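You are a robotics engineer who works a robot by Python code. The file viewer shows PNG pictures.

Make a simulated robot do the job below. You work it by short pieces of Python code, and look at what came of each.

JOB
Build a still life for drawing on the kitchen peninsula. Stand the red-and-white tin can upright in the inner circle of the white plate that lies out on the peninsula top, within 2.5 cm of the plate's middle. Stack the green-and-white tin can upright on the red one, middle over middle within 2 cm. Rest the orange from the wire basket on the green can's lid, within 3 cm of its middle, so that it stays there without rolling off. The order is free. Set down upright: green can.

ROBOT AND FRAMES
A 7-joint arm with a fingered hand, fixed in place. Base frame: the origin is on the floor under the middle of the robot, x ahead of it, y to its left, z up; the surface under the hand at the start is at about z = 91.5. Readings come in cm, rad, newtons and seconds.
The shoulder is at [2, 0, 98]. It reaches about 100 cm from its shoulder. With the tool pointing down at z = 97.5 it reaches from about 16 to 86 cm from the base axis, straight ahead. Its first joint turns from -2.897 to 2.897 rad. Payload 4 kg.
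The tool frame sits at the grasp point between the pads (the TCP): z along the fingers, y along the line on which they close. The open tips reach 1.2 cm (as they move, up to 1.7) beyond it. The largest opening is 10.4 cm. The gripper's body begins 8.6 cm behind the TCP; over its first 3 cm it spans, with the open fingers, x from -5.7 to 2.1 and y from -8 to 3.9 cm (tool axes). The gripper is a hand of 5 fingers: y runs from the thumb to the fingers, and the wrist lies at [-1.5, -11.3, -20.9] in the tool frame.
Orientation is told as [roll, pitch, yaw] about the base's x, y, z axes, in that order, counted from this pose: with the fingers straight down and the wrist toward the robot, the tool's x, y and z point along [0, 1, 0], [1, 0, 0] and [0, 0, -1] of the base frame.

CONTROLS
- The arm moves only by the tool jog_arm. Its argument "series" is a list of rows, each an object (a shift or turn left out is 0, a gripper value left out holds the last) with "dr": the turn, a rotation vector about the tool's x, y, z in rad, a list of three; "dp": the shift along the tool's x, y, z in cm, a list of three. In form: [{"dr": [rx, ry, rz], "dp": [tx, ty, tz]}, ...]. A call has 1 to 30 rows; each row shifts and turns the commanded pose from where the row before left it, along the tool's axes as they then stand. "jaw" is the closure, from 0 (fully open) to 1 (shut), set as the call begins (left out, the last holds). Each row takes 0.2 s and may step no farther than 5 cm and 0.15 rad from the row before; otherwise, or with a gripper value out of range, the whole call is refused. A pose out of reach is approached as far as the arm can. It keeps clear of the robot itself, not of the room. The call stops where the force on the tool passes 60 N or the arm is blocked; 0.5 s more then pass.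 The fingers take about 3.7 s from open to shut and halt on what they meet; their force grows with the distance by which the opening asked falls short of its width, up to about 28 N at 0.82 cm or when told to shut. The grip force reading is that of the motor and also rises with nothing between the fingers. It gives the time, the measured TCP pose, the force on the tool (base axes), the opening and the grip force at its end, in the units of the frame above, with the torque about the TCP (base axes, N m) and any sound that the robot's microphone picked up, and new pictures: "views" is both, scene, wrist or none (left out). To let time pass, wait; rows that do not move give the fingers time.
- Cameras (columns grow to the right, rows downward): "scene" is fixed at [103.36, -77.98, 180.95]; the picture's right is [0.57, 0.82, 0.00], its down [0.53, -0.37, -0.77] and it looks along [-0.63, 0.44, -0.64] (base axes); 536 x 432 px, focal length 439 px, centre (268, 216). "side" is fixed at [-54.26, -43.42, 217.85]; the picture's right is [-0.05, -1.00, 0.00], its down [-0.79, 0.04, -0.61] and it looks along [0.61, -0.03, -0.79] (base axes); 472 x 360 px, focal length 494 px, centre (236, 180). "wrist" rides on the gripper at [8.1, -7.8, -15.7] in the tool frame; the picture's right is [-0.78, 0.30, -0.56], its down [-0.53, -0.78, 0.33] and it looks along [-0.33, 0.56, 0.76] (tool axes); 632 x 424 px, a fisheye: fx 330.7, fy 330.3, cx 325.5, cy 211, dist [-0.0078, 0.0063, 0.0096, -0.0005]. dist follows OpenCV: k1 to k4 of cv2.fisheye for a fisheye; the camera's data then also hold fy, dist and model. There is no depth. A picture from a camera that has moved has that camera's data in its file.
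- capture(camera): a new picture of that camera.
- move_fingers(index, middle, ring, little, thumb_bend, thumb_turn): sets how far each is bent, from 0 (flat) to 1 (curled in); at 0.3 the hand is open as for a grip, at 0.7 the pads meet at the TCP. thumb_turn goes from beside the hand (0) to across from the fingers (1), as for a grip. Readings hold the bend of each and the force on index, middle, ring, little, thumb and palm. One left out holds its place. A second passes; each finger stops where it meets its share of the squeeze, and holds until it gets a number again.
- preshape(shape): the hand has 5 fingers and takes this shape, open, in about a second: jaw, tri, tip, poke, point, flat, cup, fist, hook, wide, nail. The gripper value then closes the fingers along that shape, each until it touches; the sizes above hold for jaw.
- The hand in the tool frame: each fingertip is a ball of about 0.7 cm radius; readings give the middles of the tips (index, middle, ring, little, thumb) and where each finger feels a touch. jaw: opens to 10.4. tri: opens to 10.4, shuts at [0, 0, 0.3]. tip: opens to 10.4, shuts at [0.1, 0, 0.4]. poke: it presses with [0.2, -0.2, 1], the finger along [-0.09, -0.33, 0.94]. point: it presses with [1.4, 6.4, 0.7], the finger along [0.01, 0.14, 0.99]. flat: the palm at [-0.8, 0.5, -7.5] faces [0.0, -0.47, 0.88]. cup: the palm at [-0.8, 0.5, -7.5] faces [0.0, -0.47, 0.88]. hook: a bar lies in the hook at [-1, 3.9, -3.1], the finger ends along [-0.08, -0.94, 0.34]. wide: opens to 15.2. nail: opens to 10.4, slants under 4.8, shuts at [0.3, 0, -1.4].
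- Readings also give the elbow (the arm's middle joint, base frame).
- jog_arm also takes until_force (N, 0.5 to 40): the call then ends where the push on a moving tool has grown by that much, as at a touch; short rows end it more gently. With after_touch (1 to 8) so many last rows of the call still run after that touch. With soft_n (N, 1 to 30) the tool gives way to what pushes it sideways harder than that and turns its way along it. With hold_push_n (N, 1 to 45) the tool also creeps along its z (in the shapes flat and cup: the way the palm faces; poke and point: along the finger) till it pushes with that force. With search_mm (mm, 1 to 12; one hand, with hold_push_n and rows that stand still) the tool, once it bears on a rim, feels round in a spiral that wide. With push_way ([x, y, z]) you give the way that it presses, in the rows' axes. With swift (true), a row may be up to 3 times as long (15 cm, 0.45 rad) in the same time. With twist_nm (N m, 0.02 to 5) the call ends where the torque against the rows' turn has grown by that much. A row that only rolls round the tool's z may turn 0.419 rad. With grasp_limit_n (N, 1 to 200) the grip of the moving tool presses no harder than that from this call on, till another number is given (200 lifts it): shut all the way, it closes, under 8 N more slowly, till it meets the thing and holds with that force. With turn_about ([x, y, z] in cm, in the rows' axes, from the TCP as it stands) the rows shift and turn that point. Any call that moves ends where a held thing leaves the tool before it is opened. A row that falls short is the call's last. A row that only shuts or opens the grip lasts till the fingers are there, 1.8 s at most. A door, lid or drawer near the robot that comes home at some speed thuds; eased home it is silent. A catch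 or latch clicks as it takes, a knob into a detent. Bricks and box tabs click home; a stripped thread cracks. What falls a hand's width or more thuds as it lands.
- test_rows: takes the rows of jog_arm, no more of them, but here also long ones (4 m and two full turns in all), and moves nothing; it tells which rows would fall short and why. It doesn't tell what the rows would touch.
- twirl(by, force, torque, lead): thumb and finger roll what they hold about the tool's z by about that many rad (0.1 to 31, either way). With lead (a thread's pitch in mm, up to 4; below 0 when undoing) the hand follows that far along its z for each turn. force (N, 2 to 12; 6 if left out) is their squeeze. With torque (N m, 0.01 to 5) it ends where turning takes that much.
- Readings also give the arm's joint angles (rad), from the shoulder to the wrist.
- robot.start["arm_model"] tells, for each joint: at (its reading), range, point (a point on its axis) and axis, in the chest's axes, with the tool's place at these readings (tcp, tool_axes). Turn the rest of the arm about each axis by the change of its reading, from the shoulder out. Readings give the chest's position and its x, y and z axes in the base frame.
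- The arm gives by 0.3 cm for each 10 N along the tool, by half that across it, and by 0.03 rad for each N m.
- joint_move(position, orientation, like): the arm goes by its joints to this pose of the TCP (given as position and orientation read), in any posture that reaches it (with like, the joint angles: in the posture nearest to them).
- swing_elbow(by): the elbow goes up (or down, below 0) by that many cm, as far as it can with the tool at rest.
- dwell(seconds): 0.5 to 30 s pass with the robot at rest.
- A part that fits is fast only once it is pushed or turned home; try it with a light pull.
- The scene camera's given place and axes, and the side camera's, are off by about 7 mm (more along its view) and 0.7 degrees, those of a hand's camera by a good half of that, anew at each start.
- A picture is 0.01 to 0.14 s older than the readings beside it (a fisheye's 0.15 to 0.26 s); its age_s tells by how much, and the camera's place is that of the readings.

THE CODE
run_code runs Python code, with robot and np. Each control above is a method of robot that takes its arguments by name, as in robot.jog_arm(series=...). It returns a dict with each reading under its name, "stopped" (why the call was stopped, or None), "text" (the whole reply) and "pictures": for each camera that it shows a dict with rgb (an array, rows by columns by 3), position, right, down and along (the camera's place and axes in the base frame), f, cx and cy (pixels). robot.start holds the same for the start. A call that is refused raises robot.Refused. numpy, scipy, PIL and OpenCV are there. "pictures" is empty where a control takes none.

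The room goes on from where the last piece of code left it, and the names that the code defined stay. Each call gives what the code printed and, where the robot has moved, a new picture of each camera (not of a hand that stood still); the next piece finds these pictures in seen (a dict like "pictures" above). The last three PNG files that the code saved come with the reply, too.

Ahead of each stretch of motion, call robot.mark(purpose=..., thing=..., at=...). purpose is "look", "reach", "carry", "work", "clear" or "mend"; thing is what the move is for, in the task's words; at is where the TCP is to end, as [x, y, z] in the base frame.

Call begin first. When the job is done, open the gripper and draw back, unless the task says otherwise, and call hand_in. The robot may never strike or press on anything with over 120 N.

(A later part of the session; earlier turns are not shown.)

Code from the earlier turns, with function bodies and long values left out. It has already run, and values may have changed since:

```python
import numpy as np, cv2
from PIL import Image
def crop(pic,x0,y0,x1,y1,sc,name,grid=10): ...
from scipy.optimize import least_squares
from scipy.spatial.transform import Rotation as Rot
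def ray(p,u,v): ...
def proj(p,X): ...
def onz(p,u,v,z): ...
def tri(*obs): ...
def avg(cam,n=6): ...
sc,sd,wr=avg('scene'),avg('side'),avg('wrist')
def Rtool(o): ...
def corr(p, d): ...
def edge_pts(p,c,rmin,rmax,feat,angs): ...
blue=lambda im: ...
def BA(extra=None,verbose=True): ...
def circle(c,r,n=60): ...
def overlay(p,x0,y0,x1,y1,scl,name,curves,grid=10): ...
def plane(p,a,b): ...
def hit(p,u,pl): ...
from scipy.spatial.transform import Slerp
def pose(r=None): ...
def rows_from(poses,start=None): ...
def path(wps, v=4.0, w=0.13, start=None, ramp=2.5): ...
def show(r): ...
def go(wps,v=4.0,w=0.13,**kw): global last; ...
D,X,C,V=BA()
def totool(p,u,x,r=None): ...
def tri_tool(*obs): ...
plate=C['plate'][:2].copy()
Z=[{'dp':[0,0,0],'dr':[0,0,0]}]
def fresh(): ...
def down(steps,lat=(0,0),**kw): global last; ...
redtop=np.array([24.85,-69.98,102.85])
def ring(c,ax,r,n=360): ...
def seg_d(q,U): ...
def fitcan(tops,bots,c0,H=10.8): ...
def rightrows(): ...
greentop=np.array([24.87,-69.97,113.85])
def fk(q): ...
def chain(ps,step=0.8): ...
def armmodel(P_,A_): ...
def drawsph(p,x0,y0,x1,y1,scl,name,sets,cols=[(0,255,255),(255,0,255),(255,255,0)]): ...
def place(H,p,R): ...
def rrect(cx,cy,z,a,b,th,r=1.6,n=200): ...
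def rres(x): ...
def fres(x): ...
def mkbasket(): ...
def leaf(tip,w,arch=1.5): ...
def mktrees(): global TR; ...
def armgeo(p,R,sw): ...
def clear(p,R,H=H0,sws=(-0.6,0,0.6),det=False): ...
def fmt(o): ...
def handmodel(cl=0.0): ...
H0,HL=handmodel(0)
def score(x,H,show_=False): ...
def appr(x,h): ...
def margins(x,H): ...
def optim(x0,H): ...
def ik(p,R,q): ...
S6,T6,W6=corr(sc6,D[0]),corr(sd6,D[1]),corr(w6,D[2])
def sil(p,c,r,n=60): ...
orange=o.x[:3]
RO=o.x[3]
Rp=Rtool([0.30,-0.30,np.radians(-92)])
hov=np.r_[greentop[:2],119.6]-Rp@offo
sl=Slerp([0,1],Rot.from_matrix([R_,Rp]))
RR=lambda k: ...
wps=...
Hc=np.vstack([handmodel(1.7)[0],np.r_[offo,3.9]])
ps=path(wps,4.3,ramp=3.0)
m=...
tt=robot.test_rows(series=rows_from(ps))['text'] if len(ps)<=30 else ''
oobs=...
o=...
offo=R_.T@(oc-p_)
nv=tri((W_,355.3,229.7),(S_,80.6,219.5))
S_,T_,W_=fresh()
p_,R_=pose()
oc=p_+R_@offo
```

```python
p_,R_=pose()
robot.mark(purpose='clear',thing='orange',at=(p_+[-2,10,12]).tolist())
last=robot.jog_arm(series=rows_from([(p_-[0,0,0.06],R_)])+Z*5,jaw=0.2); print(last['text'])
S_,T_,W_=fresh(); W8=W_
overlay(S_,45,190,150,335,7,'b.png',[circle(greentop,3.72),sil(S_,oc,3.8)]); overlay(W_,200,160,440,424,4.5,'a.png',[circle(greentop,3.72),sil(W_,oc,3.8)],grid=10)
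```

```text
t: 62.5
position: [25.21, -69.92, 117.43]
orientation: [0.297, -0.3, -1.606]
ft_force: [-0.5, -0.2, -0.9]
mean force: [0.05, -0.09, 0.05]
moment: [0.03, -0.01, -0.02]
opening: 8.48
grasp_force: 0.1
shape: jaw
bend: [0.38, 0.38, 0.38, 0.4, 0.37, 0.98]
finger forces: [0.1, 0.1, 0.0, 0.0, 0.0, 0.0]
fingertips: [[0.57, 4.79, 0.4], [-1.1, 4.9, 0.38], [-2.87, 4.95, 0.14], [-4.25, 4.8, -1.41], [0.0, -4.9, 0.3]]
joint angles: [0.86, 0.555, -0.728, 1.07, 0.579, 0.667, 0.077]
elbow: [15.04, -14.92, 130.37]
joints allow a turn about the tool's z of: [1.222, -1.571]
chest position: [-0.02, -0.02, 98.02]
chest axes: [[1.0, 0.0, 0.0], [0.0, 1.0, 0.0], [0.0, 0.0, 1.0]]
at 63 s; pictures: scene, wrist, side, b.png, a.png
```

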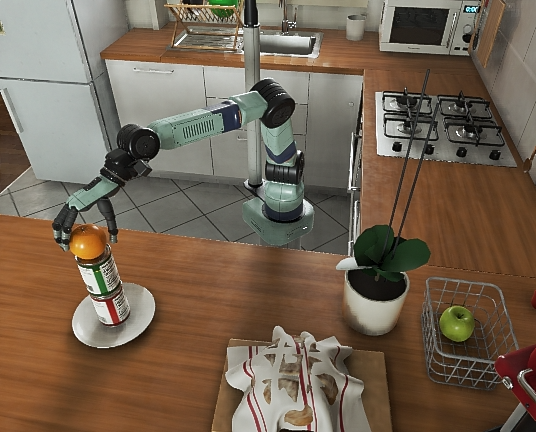

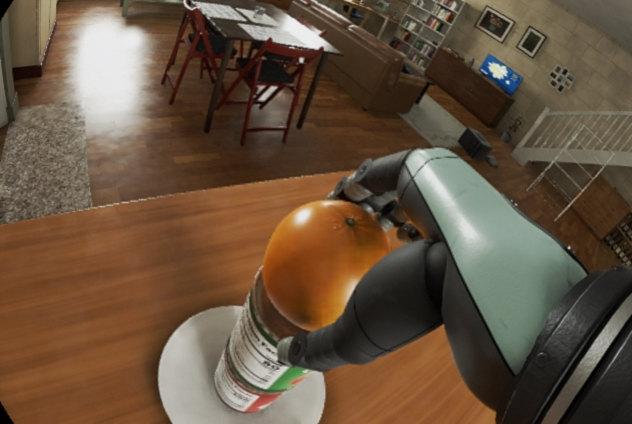

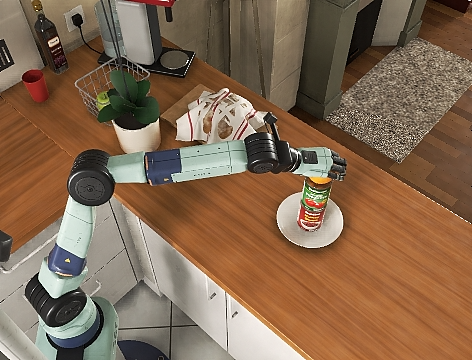

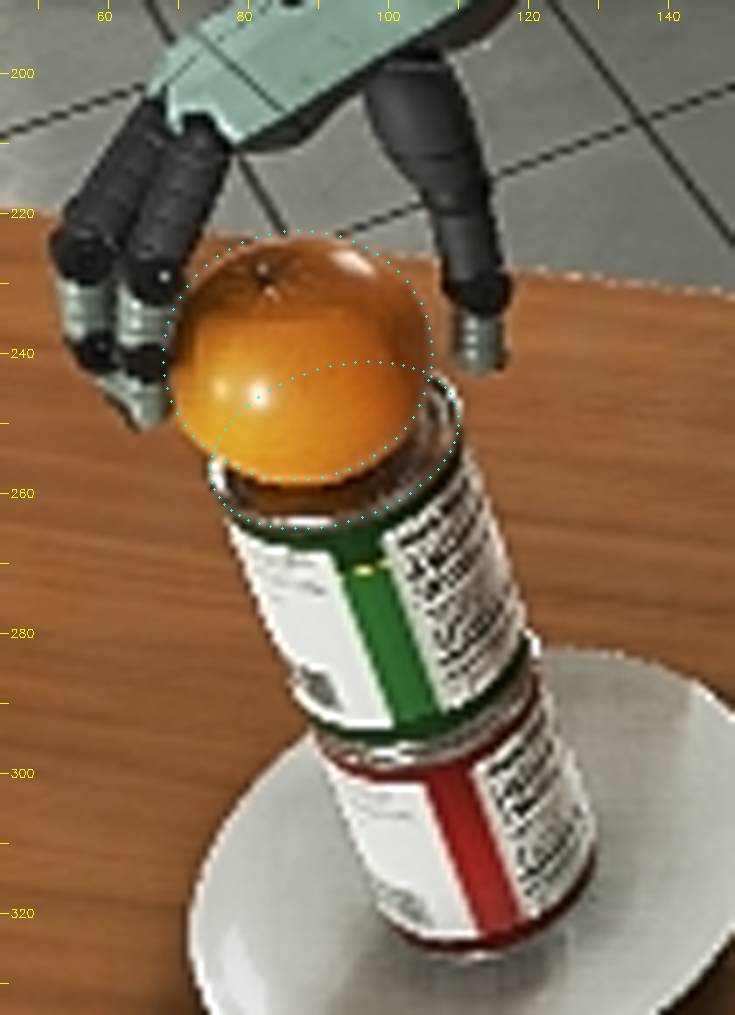

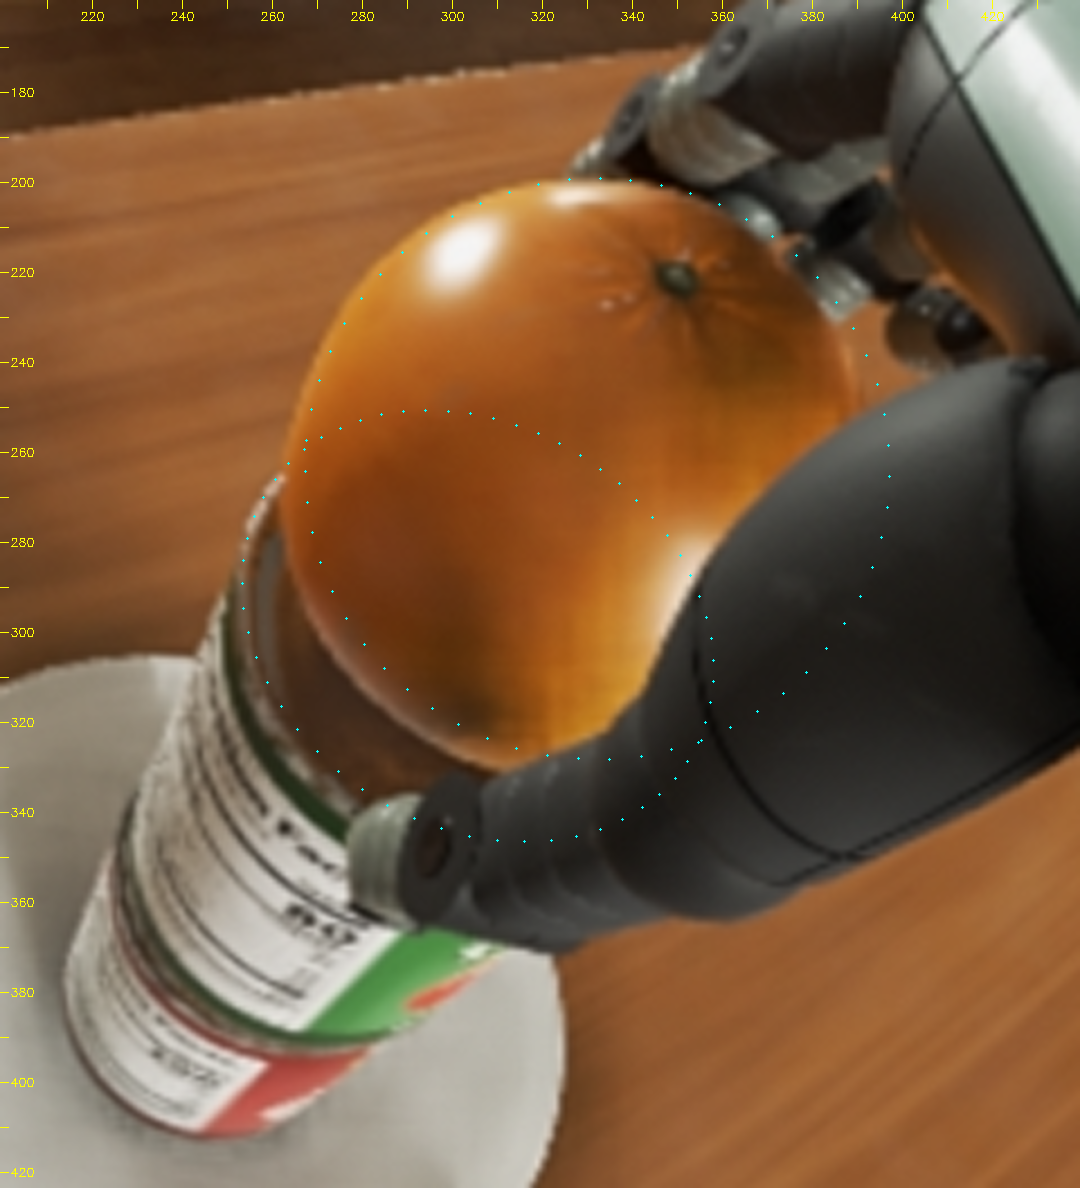

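```python
p_,R_=pose(); oc2=np.array([24.85,-70.3,117.5])
wps=[(p_+R_@[0,0.35,-3],R_),(p_+R_@[0,0.5,-7.5],R_),(np.array([23,-54,131.]),R_)]
ps=path(wps,3.0,ramp=4)
cl=[(np.linalg.norm(place(H0,p,R)[:,:3]-oc2,axis=1)-H0[:,3]-3.85).min().round(1) for p,R in ps]; print(cl)
robot.mark(purpose='clear',thing='orange',at=[23,-54,131])
last=robot.jog_arm(series=Z,jaw=0.0); print(last['opening'],last['finger forces'])
Wn=robot.capture(camera='wrist')['pictures']['wrist']
g=lambda p:cv2.cvtColor(p['rgb'],cv2.COLOR_RGB2GRAY)
m=cv2.matchTemplate(g(Wn)[195:250,320:380],g(W8)[212:232,340:360],cv2.TM_CCOEFF_NORMED); _,mx,_,loc=cv2.minMaxLoc(m); sh=np.array(loc)-[20,17]; print('stem shift px',sh,mx)
if np.abs(sh).max()<=2 and min(cl)>0.7:
    last=robot.jog_arm(series=rows_from(ps)); print(last['text'])
```

```text
[np.float64(0.9), np.float64(1.4), np.float64(2.3), np.float64(3.8), np.float64(5.6), np.float64(7.0), np.float64(8.4), np.float64(9.9), np.float64(11.4), np.float64(12.5), np.float64(13.3), np.float64(13.6)]
9.53 [0.1, 0.0, 0.0, 0.0, 0.1, 0.1]
stem shift px [0 0] 0.9947965741157532
t: 66.8
position: [22.81, -53.87, 130.96]
orientation: [0.297, -0.3, -1.606]
ft_force: [-0.7, -0.1, 0.6]
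moment: [0.01, 0.01, 0.0]
opening: 9.53
grasp_force: 0.1
shape: jaw
bend: [0.31, 0.3, 0.3, 0.3, 0.35, 0.97]
finger forces: [0.0, 0.0, 0.1, 0.1, 0.1, 0.0]
fingertips: [[0.53, 5.8, 0.3], [-1.03, 5.83, 0.38], [-2.78, 5.94, 0.15], [-4.33, 5.65, -1.89], [0.0, -5.84, 0.09]]
joint angles: [0.438, 0.119, -0.892, 1.211, 0.07, 0.867, 0.374]
elbow: [6.24, -1.78, 135.77]
joints allow a turn about the tool's z of: [1.396, -2.094]
chest position: [-0.02, -0.02, 98.02]
chest axes: [[1.0, 0.0, 0.0], [0.0, 1.0, 0.0], [0.0, 0.0, 1.0]]
at 67 s; pictures: scene, wrist, side
```

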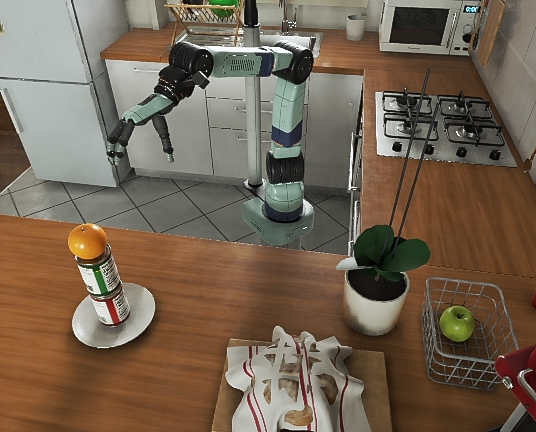

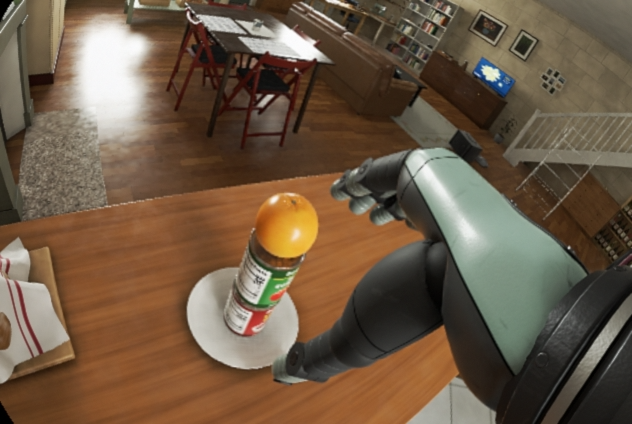

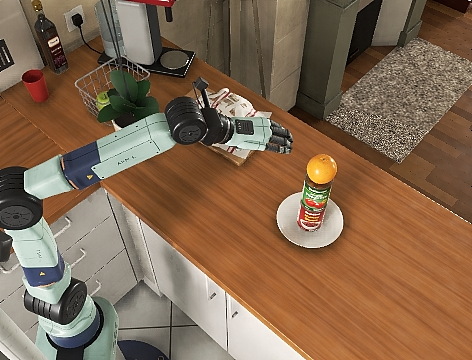

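```python
Wa=avg('wrist',3)
last=robot.dwell(seconds=3)
S_,T_,W_=fresh()
print('orange drift px',cv2.phaseCorrelate(np.float32(g(Wa)[185:265,248:328]),np.float32(g(W_)[185:265,248:328])))
oc=tri((S_,87,241),(T_,321.7,168.5),(W_,287,225.3)); print('orange',oc,'off lid',np.linalg.norm(oc[0][:2]-greentop[:2]))
print('red-plate',np.linalg.norm(redtop[:2]-plate),'green-red',np.linalg.norm(greentop[:2]-redtop[:2]))
cur=[circle(greentop,3.72),circle(redtop,3.7),circle(redtop-[0,0,10.8],3.65),circle(C['plate'],C['plate'][3])]
overlay(W_,175,180,335,380,5,'a.png',cur+[sil(W_,oc[0],3.8)]);overlay(T_,265,145,355,255,9,'b.png',cur+[sil(T_,oc[0],3.8)])
df=np.abs(S_['rgb'].astype(int)-sc['rgb'].astype(int)).max(2); Image.fromarray(cv2.resize(np.clip(df*4,0,255).astype(np.uint8),None,fx=2,fy=2)).save('c.png')
```

```text
orange drift px ((-0.023037694615481996, 0.005099722920952843), 0.9876069602370262)
orange (array([ 24.82, -70.2 , 117.41]), [0.05, 0.06, 0.09]) off lid 0.23537204591880043
red-plate 0.23838322150848568 green-red 0.022360679774999802
at 73 s; pictures: scene, wrist, side, a.png, b.png, c.png
```

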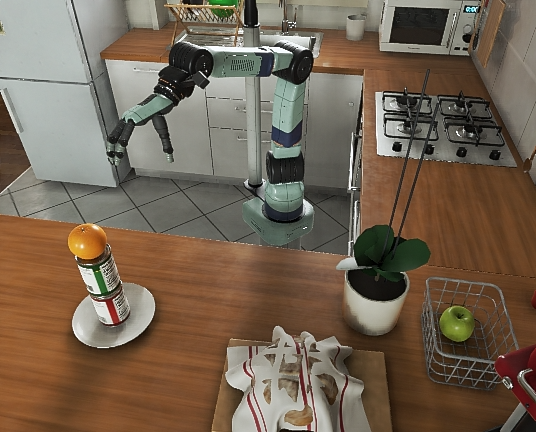

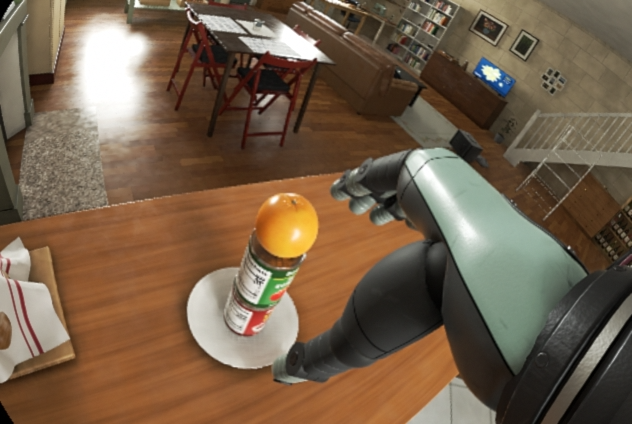

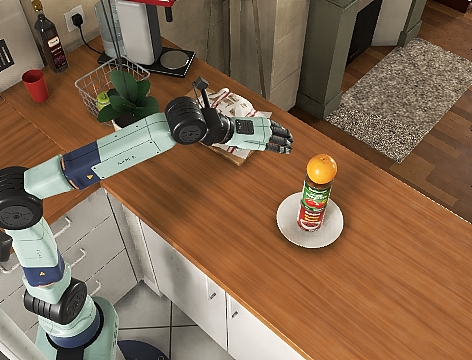

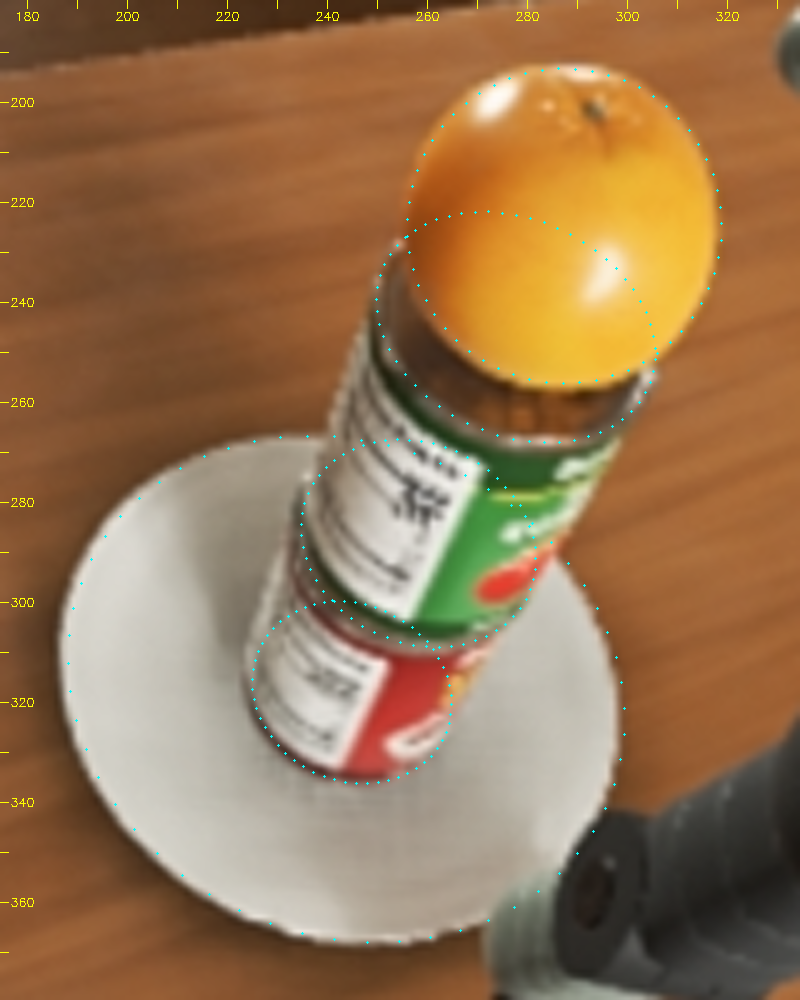

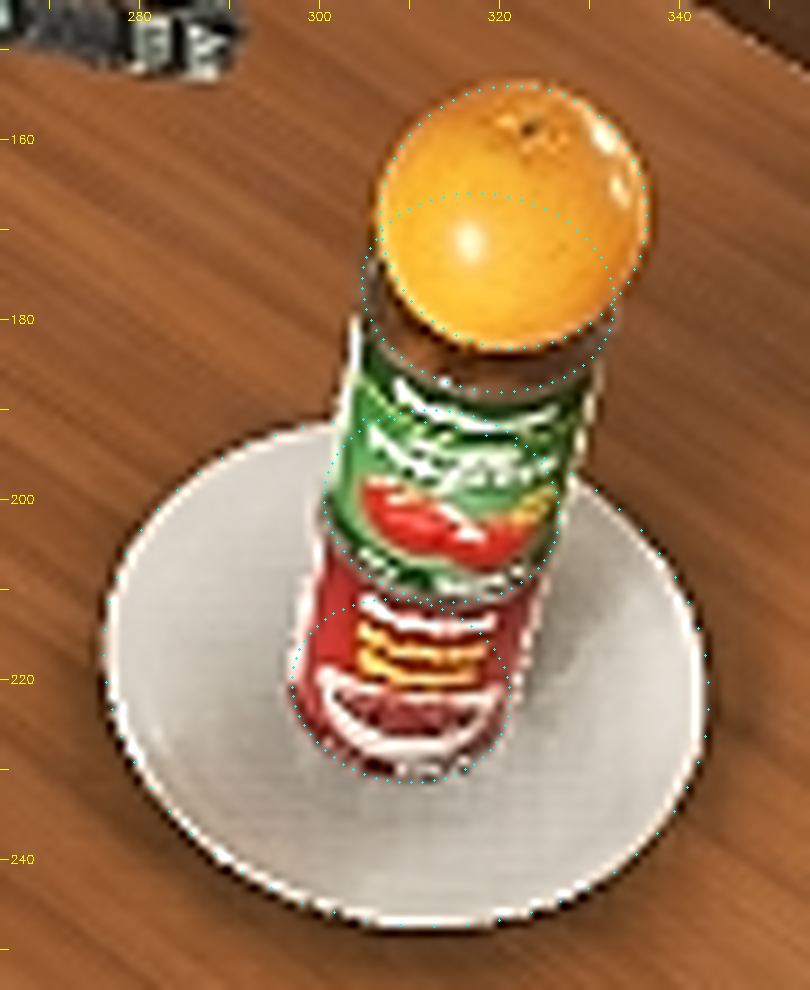

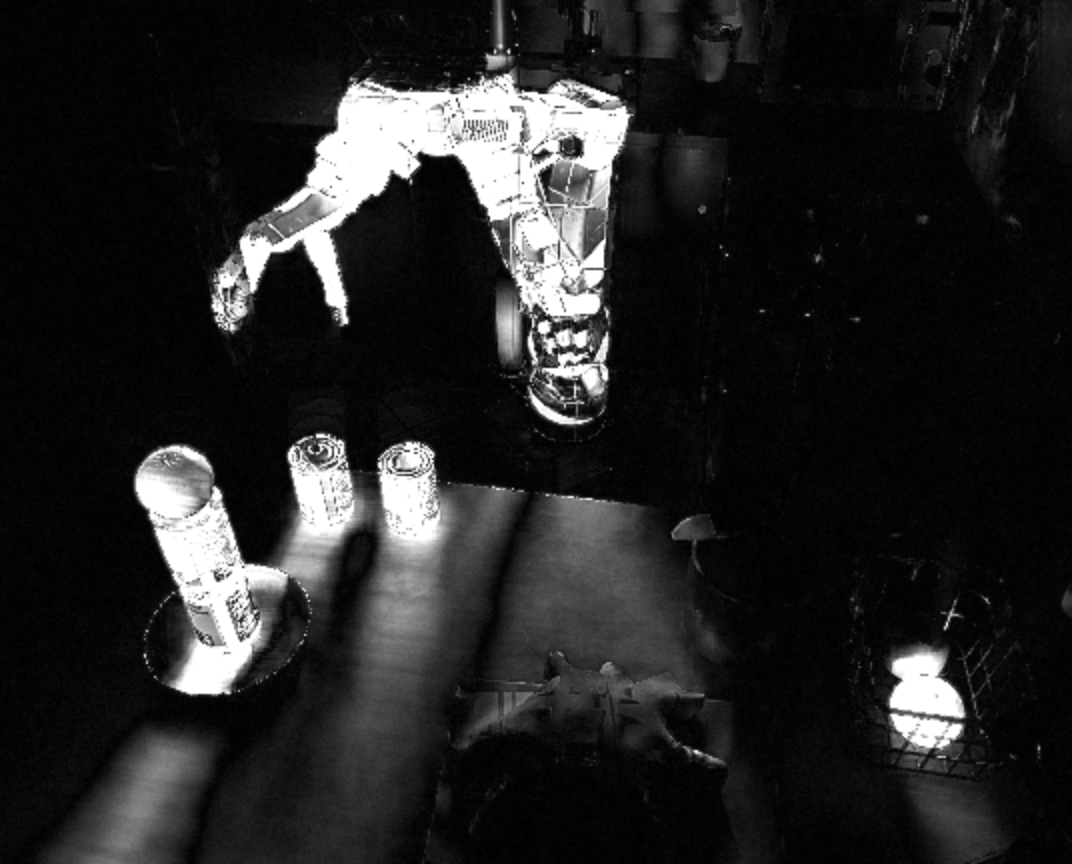

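Request:
hand_in()

```text
Handed in.
```

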